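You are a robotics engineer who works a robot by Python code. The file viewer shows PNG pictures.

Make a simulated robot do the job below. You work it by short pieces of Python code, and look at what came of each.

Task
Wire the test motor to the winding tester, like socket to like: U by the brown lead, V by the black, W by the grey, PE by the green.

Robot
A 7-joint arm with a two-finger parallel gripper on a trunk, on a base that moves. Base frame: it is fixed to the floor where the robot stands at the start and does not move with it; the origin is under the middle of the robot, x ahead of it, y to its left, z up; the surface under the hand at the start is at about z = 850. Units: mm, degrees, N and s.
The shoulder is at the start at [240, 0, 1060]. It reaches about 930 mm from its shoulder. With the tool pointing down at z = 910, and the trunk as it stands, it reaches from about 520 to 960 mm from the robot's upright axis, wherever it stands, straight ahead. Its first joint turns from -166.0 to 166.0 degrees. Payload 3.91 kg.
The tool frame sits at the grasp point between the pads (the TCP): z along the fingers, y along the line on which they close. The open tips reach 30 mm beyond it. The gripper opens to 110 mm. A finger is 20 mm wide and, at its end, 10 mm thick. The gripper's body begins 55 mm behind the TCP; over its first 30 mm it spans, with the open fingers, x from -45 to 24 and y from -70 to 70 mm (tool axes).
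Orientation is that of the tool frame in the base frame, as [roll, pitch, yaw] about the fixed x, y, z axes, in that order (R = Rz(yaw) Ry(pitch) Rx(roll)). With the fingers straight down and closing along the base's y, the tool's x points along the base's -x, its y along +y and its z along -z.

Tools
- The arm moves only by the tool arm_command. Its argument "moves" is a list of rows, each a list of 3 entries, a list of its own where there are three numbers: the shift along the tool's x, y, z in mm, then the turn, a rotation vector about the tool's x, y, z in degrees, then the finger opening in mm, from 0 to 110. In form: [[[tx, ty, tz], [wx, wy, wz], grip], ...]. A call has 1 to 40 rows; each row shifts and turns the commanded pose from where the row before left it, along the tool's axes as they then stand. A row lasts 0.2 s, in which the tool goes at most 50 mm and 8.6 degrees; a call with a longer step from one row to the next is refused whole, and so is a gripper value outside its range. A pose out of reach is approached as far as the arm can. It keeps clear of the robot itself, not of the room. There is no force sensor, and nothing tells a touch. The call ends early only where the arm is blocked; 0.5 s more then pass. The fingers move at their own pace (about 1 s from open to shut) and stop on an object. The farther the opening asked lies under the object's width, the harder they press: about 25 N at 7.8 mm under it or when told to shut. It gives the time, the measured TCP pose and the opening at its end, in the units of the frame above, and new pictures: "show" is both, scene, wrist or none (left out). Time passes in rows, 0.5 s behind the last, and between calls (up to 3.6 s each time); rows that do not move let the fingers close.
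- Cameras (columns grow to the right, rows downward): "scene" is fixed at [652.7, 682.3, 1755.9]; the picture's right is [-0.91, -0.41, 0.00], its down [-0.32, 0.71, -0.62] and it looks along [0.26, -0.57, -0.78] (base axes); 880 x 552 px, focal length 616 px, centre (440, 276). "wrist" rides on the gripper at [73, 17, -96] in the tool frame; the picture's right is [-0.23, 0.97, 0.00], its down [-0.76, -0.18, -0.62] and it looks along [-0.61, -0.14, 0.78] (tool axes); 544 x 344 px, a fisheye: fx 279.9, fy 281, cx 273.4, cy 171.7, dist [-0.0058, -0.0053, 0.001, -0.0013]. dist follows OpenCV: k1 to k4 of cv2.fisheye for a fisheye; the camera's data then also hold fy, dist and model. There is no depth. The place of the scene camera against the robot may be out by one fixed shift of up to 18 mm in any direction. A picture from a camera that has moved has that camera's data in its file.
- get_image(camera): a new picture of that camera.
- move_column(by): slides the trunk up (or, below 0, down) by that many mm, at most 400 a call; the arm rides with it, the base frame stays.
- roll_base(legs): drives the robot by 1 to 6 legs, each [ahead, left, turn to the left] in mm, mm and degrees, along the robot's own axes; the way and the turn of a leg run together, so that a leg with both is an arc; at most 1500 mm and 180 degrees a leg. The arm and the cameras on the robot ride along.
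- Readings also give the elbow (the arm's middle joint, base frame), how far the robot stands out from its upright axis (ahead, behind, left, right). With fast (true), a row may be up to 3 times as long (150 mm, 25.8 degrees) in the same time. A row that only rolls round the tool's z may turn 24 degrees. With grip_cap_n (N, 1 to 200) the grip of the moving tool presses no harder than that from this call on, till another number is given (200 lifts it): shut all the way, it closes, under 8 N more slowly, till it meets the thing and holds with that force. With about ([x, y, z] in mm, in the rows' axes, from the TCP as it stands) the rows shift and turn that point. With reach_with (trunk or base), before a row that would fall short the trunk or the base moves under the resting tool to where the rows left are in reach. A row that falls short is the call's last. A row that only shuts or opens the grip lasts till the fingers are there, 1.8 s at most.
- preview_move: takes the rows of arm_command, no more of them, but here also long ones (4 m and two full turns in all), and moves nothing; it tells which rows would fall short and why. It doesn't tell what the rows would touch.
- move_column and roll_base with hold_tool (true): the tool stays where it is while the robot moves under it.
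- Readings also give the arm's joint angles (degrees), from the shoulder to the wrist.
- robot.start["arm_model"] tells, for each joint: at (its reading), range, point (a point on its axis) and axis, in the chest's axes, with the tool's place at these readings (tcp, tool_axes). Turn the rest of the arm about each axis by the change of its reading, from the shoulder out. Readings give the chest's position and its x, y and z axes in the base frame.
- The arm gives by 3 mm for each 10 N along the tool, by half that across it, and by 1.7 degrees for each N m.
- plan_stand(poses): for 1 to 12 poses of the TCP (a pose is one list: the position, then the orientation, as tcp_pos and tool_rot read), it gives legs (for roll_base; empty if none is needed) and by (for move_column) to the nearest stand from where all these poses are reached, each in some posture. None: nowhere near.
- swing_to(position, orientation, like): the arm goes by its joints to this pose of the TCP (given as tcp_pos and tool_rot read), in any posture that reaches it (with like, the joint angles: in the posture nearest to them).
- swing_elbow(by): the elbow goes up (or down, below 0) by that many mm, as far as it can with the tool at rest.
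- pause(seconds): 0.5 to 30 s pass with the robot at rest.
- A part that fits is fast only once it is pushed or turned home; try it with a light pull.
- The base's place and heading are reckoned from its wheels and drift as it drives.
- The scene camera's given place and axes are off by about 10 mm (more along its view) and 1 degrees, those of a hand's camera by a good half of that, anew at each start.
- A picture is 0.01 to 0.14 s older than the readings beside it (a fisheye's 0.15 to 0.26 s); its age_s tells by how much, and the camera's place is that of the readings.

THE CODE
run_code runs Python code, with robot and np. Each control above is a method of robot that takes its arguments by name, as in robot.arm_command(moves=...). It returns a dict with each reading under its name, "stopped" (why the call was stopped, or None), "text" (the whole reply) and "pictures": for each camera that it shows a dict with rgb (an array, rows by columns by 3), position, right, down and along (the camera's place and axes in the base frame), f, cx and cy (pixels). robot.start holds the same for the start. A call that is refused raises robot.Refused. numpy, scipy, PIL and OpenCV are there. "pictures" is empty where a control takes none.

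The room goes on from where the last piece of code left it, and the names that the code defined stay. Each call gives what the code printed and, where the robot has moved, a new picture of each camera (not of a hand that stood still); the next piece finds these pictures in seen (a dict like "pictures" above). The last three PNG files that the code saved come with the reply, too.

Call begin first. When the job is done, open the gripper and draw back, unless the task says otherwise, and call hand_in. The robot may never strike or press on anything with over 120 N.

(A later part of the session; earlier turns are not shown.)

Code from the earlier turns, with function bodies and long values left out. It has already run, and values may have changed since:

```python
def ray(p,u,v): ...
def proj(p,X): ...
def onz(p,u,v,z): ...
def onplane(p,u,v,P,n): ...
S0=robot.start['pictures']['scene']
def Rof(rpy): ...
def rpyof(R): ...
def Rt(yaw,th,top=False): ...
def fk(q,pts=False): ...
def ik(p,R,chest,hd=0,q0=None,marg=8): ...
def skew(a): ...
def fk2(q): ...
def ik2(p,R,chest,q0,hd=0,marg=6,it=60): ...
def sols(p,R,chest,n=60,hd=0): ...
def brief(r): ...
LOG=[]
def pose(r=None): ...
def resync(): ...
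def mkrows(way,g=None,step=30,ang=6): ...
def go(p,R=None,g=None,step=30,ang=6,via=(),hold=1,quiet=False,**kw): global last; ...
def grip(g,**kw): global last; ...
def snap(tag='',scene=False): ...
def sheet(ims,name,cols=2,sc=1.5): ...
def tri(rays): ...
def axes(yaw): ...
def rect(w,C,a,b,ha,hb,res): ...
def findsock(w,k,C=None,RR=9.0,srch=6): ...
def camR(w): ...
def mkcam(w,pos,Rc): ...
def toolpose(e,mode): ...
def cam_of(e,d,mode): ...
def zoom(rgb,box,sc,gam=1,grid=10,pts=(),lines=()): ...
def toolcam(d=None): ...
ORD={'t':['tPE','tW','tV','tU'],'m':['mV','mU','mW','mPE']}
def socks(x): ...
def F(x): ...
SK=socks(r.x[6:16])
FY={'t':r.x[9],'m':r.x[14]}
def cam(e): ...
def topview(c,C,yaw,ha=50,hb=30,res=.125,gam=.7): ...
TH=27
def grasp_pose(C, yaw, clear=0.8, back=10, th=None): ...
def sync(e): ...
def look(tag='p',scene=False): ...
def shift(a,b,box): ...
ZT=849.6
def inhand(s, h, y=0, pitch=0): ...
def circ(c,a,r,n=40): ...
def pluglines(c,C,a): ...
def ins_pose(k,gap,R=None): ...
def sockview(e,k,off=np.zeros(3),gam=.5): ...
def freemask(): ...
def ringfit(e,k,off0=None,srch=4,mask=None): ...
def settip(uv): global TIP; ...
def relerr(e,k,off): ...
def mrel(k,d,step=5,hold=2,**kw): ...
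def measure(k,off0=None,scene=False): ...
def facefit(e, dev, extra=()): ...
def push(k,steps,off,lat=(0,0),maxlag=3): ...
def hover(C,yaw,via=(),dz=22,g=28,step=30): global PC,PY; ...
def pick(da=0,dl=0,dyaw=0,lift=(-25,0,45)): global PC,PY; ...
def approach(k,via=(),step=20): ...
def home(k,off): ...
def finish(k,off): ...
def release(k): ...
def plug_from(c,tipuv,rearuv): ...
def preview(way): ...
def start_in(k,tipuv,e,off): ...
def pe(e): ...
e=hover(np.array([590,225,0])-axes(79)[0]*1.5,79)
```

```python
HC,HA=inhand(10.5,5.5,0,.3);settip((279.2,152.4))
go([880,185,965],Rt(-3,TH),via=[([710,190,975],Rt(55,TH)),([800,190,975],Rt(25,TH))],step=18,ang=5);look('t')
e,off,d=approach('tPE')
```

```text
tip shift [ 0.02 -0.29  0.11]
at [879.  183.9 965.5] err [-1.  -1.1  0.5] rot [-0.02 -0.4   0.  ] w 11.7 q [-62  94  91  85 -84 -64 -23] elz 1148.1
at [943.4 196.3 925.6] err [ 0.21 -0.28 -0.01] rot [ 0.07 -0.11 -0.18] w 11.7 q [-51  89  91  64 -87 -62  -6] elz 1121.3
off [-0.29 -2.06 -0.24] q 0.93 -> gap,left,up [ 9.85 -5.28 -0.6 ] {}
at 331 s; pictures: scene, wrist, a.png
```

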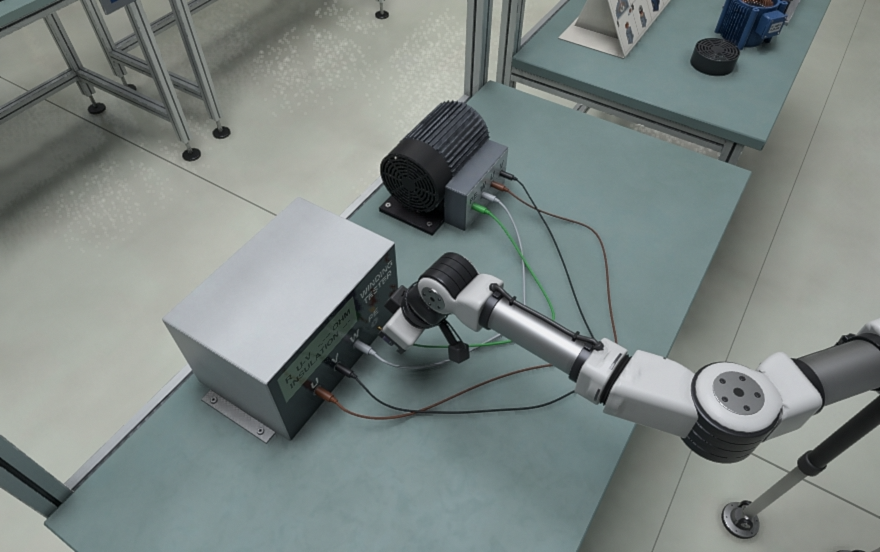

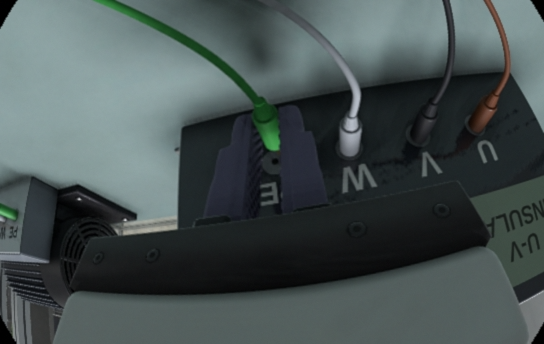

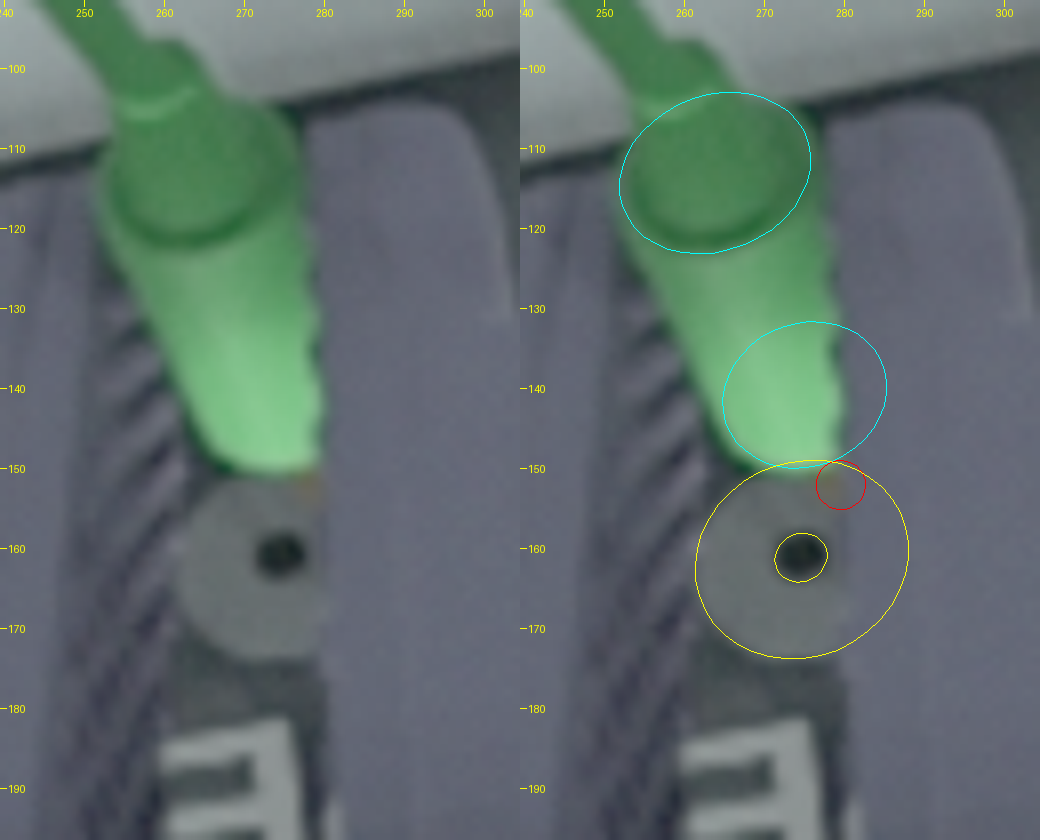

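```python
off=start_in('tPE',(279.2,152.3),e,off)
```

```text
tip shift [-0.   -0.28  0.06]
off [-0.18 -1.32 -0.44] q 0.94 -> gap,left,up [ 4.9  -0.24 -1.15] {}
off [-0.17 -1.21  0.17] q 0.91 -> gap,left,up [2.29 0.25 0.03] {}
gap,l,u [-0.59  0.8  -0.02] q 0.91 vis None lag [-0.39  0.47  0.27] rot [-0.01  0.03  0.05] w 11.7
gap,l,u [-1.92  0.43 -0.28] q 0.87 vis None lag [ 0.27 -0.21  0.81] rot [0.11 0.03 0.16] w 11.7
gap,l,u [-3.95  0.38 -0.15] q 0.86 vis None lag [ 0.23 -0.23  0.28] rot [-0.09  0.08 -0.04] w 11.7
gap,l,u [-6.56  0.5   0.34] q 0.88 vis None lag [-0.43 -1.17  0.64] rot [-0.06  0.19 -0.16] w 11.7
at 336 s; pictures: scene, wrist, a.png
```

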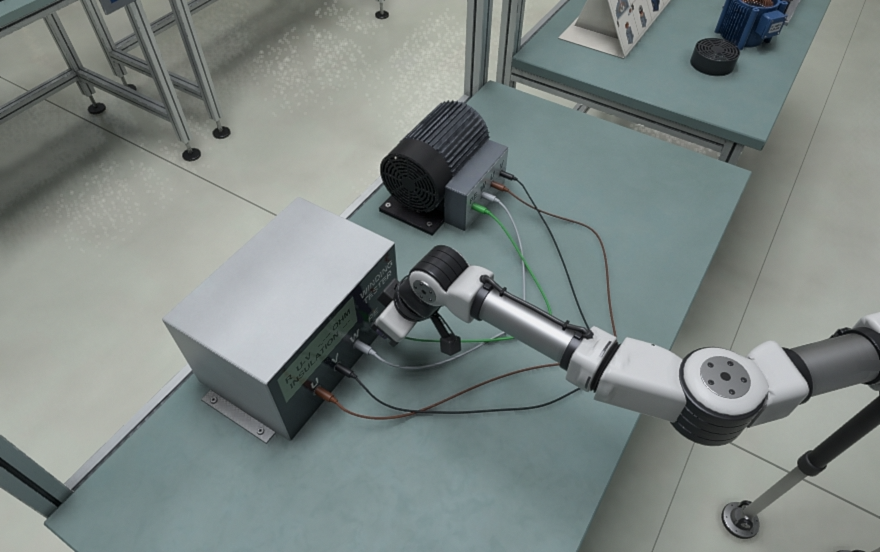

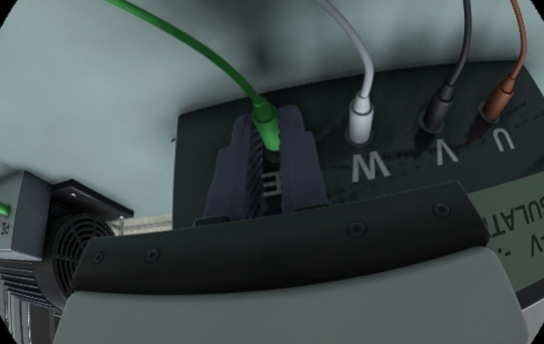

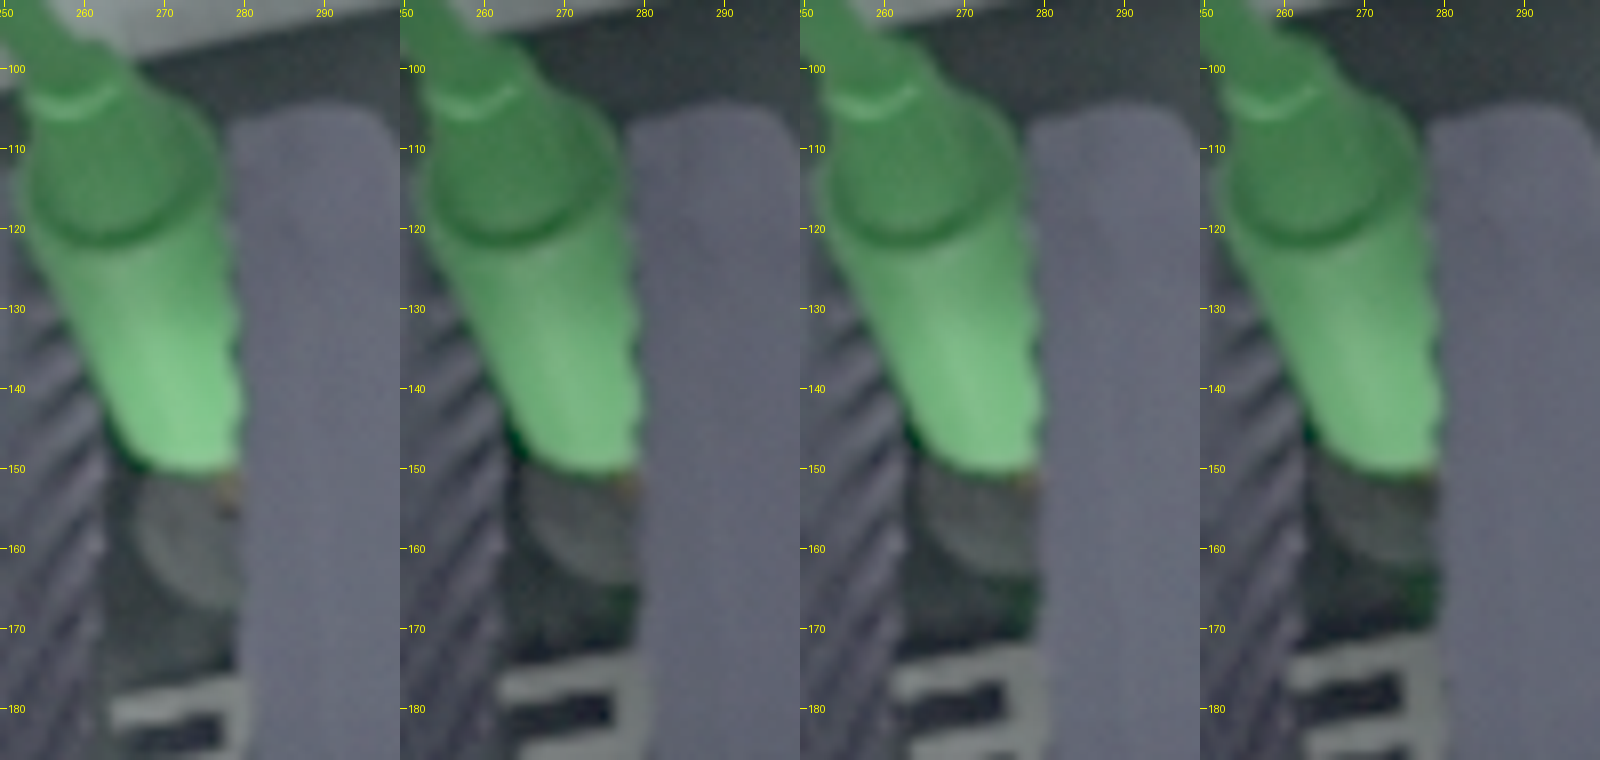

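```python
ES=home('tPE',off)
```

```text
gap,l,u [-9.21  0.48  0.25] q 0.94 vis None lag [-0.19  0.25  0.63] rot [ 0.04  0.42 -0.04] w 11.7
gap,l,u [-10.67   0.36  -0.24] q 0.9 vis None lag [ 1.33 -0.57  1.01] rot [-0.01  0.47 -0.11] w 11.7
gap,l,u [-11.6    0.44  -0.15] q 0.91 vis None lag [ 2.32 -0.02  0.56] rot [-0.06  0.65 -0.12] w 11.7
gap,l,u [-12.81   0.48  -0.26] q 0.89 vis None lag [ 3.06 -0.4  -0.24] rot [-0.01  0.77 -0.13] w 11.7
gap,l,u [-14.82   0.44  -0.69] q 0.76 vis None lag [ 3.1  -0.42  0.35] rot [-0.02  0.66 -0.16] w 11.7
gap,l,u [-15.97   0.61  -0.71] q 0.59 vis None lag [ 3.86 -1.07  0.39] rot [ 0.01  0.85 -0.09] w 11.7
gap,l,u [-16.79   0.92  -0.02] q 0.56 vis None lag [ 4.46 -0.69  0.66] rot [-0.07  1.04 -0.16] w 11.7
gap,l,u [-16.73   0.55   0.06] q 0.75 vis None lag [ 5.93 -0.78 -0.58] rot [-0.03  1.23 -0.18] w 11.7
gap,l,u [-16.48   0.6   -0.43] q 0.59 vis None lag [ 7.55 -1.2   0.16] rot [-0.04  1.51 -0.07] w 11.7
at 343 s; pictures: scene, wrist, a.png
```

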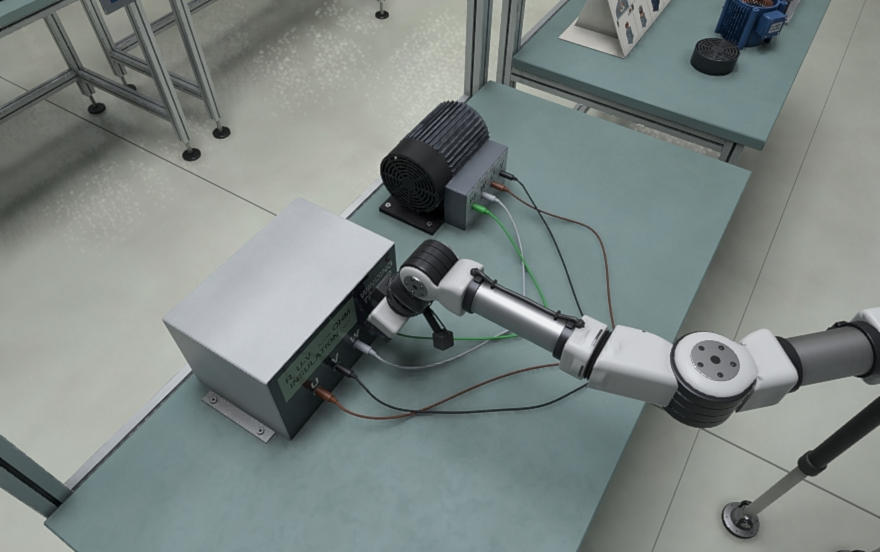

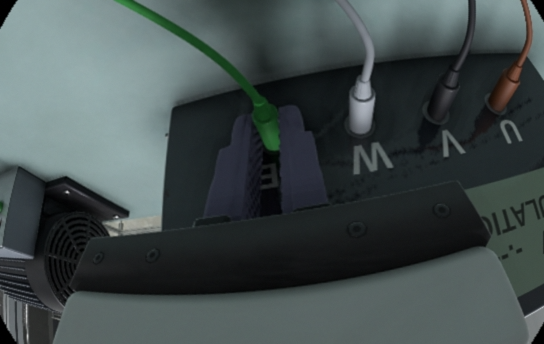

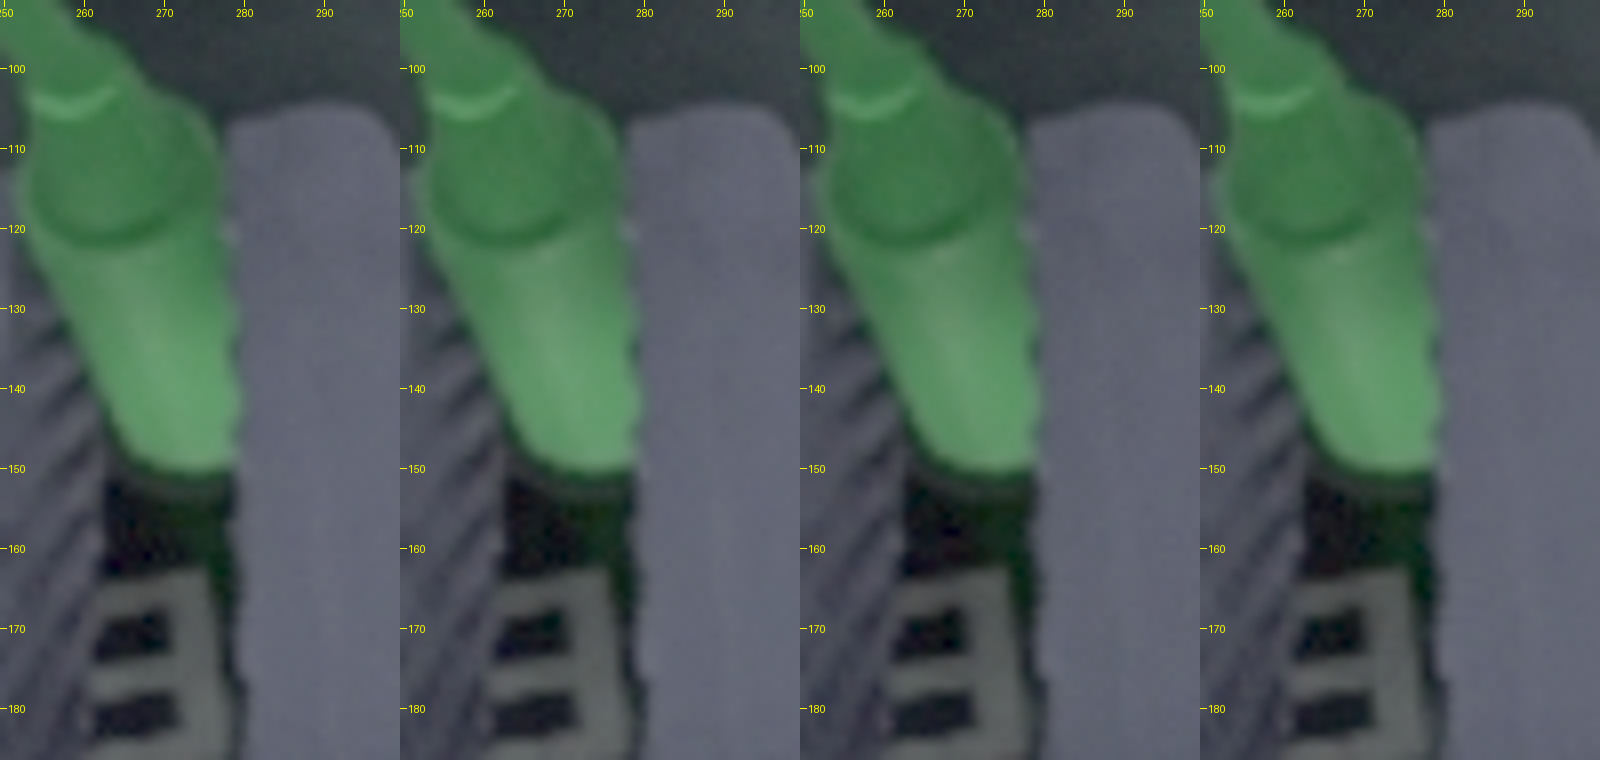

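```python
finish('tPE',off)
go([880,230,1050],Rt(-8,15),g=110)
go([925,265,1100],Rt(-8,-0),hold=2);e1=look('x')
go([930,-195,1080],Rt(-8,0),via=[([880,60,1110],Rt(-8,5))],hold=2);e2=look('x')
def strip(e,d):
    f,l,z=axes(FY[d]);C=np.mean([SK[k] for k in ORD[d]],0)-f*15
    a=rect(cam(e),C,-l,-f,105,40,.15);return (255*(a/255.)**.6).astype(np.uint8)
sheet([strip(e1,'t'),strip(e2,'m')],'b.png',1,1)
```

```text
gap,l,u [-16.84   0.31  -0.27] q 0.65 vis None lag [-1.25 -0.09  1.5 ] rot [0.12 0.15 0.08] w 11.7
gap,l,u [-16.46   0.45  -0.04] q 0.74 vis None lag [ 4.81 -0.04  0.02] rot [ 0.01  0.87 -0.01] w 11.7
gap,l,u [-16.46   0.3   -0.54] q 0.76 vis None lag [ 1.29 -0.44  1.27] rot [-0.06  0.25  0.03] w 11.7
grip 21.8 None
at [932.7 193.1 983.9] err [ 1.3  -0.04 -0.7 ] rot [0.04 0.23 0.07] w 21.8 q [-52  91  86  68 -86 -68  -7] elz 1140.2
at [ 878.8  229.5 1051.4] err [-1.2 -0.5  1.4] rot [ 0.18 -0.13 -0.15] w 110.2 q [-55  98  83  65 -93 -85  -3] elz 1182.3
at [ 910.1  256.8 1086.4] err [-14.9  -8.2 -13.6] rot [-0.51 -4.37  0.1 ] w 110.2 q [-28 102  87  14 -92 -99  22] elz 1211.8
at [ 924.2 -173.6 1081. ] err [-5.8 21.4  1. ] rot [-0.13 -0.18 -0.1 ] w 110.2 q [   9  102   92   10  -94 -102  -11] elz 1210.7
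at 357 s; pictures: scene, wrist, a.png, b.png
```

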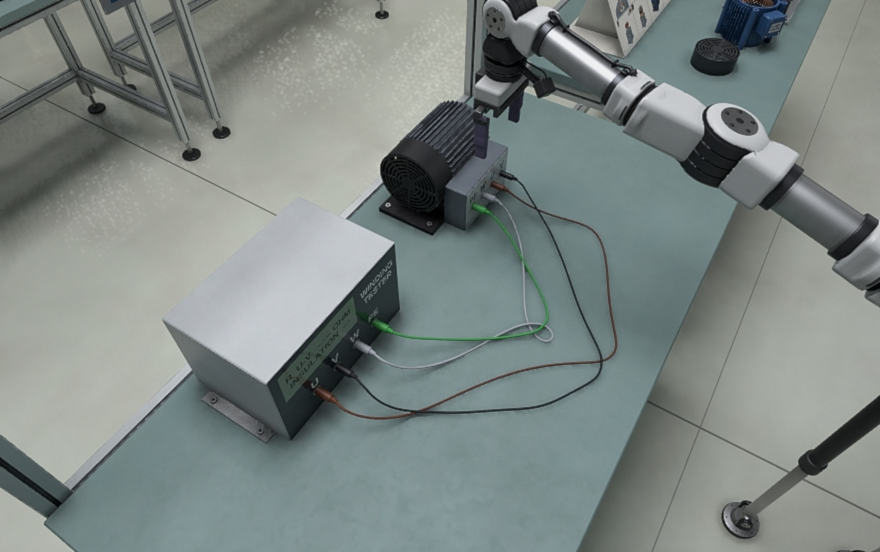

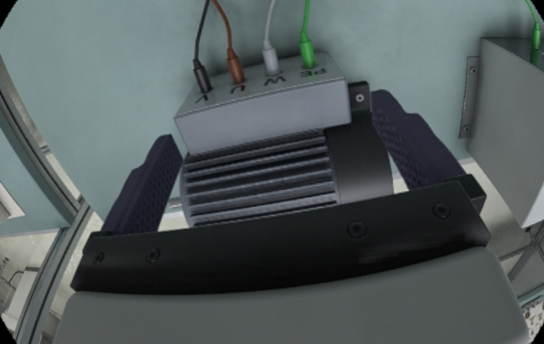

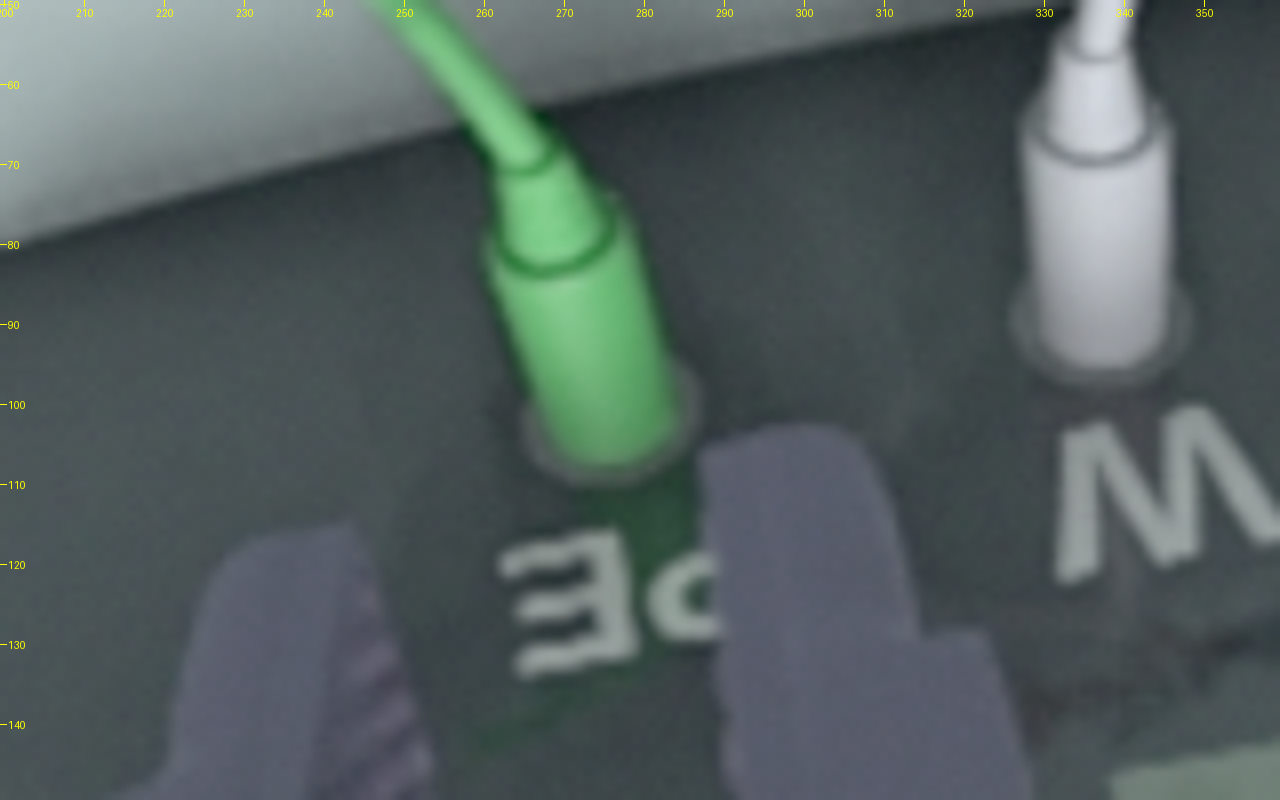

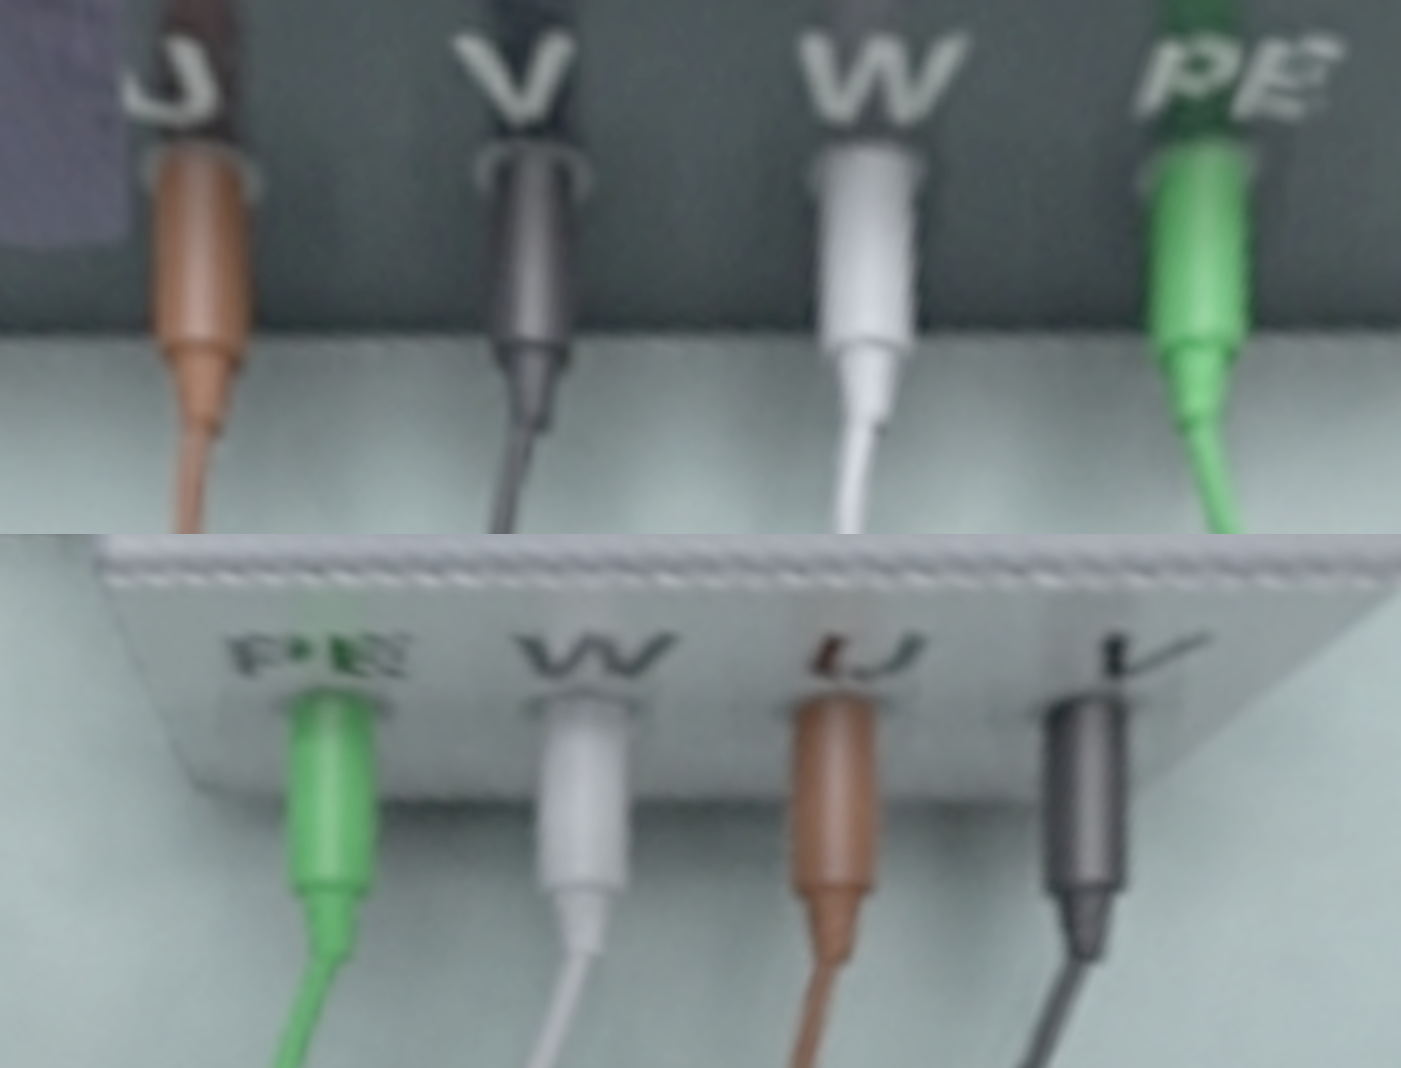

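```python
go([660,-120,1150],Rt(-8,10),g=110,hold=2)
last=robot.pause(seconds=3);e=look('x',True)
sheet([zoom(e['s']['rgb'],(280,150,640,440),4,.8,grid=0)],'a.png',1,1)
for nm,b in dict(tester=(200,330,300,445),motor=(380,150,460,235)).items(): print(nm,shift(S0['rgb'],e['s']['rgb'],b))
```

```text
at [ 659.7 -120.4 1151.8] err [-0.3 -0.4  1.8] rot [ 0.26 -0.24  0.05] w 110.2 q [ -45  110   68  112 -107  -98  -65] elz 1265.5
tester [-0.01 -0.  ]
motor [0.01 0.01]
at 363 s; pictures: scene, wrist, a.png
```

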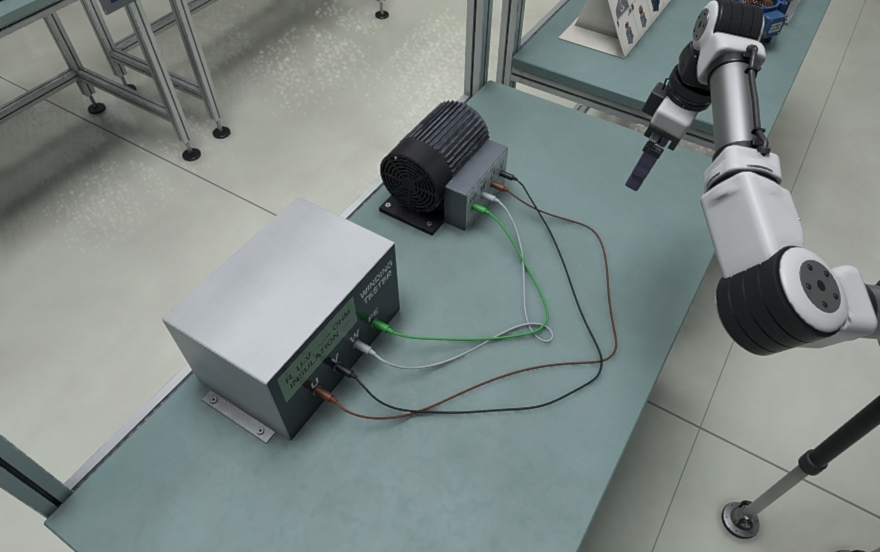

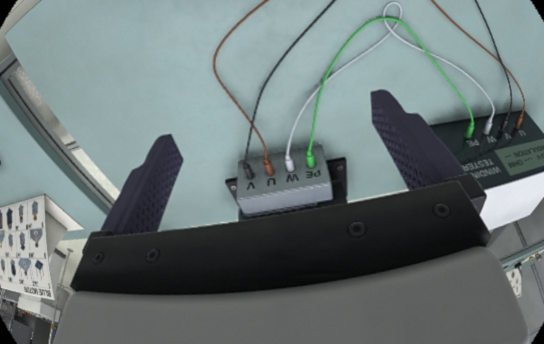

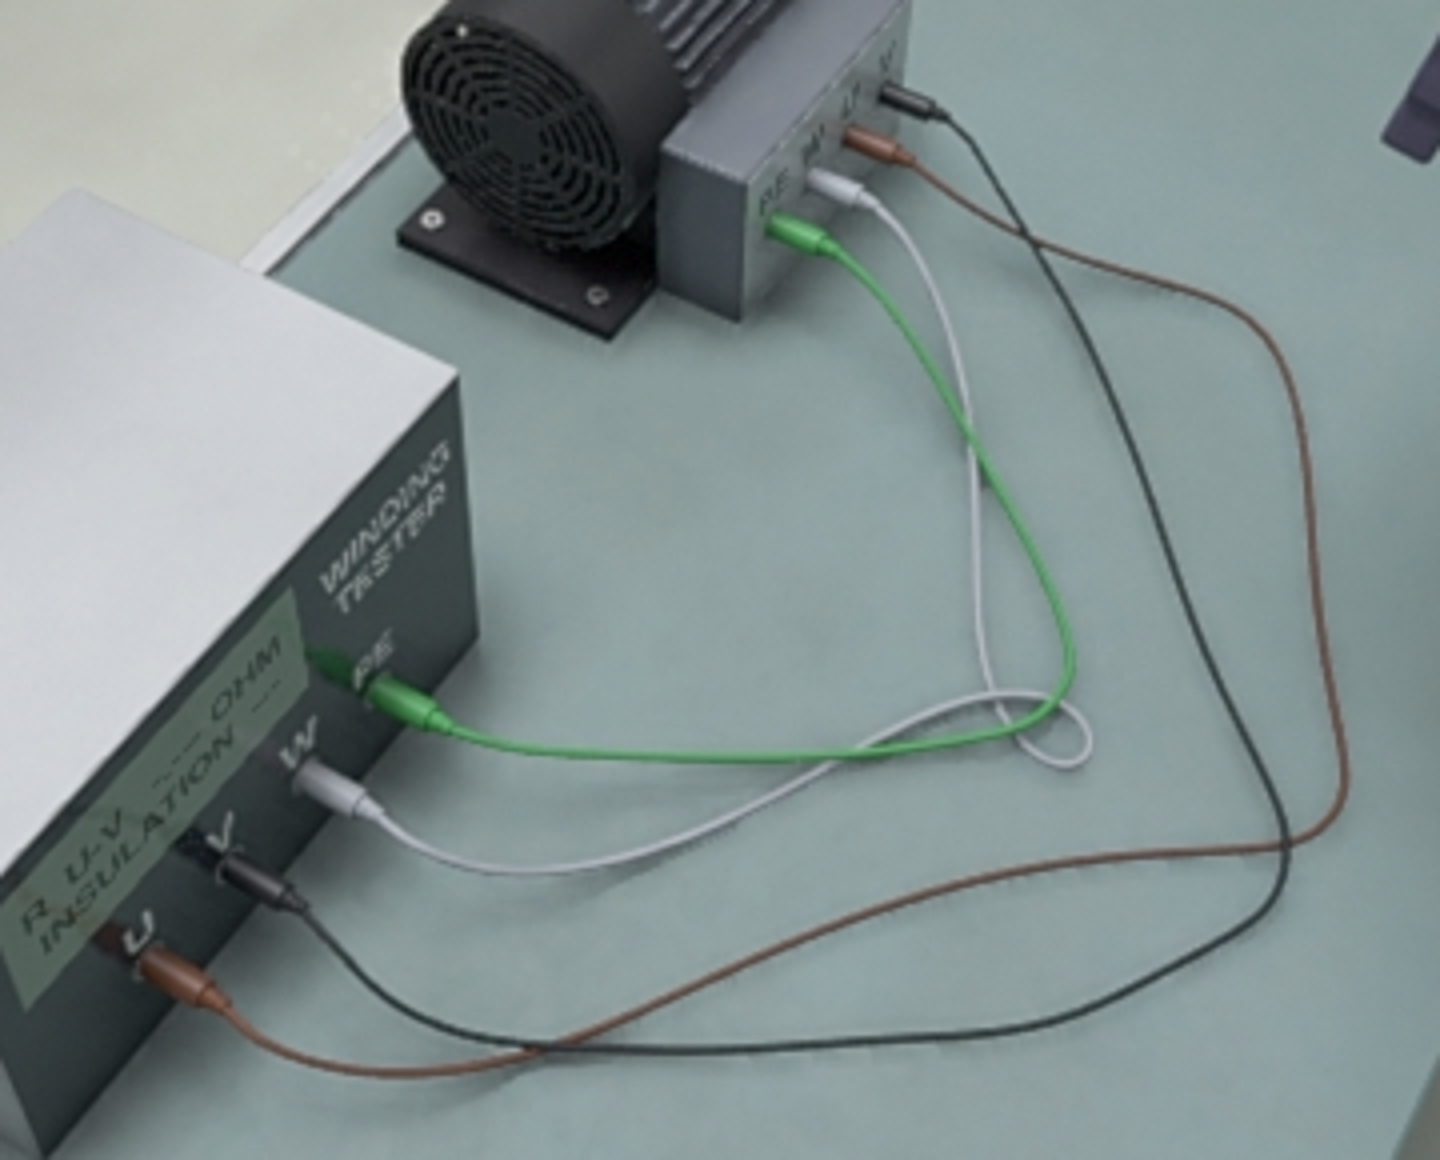

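Request:
hand_in()

```text
Handed in.
```

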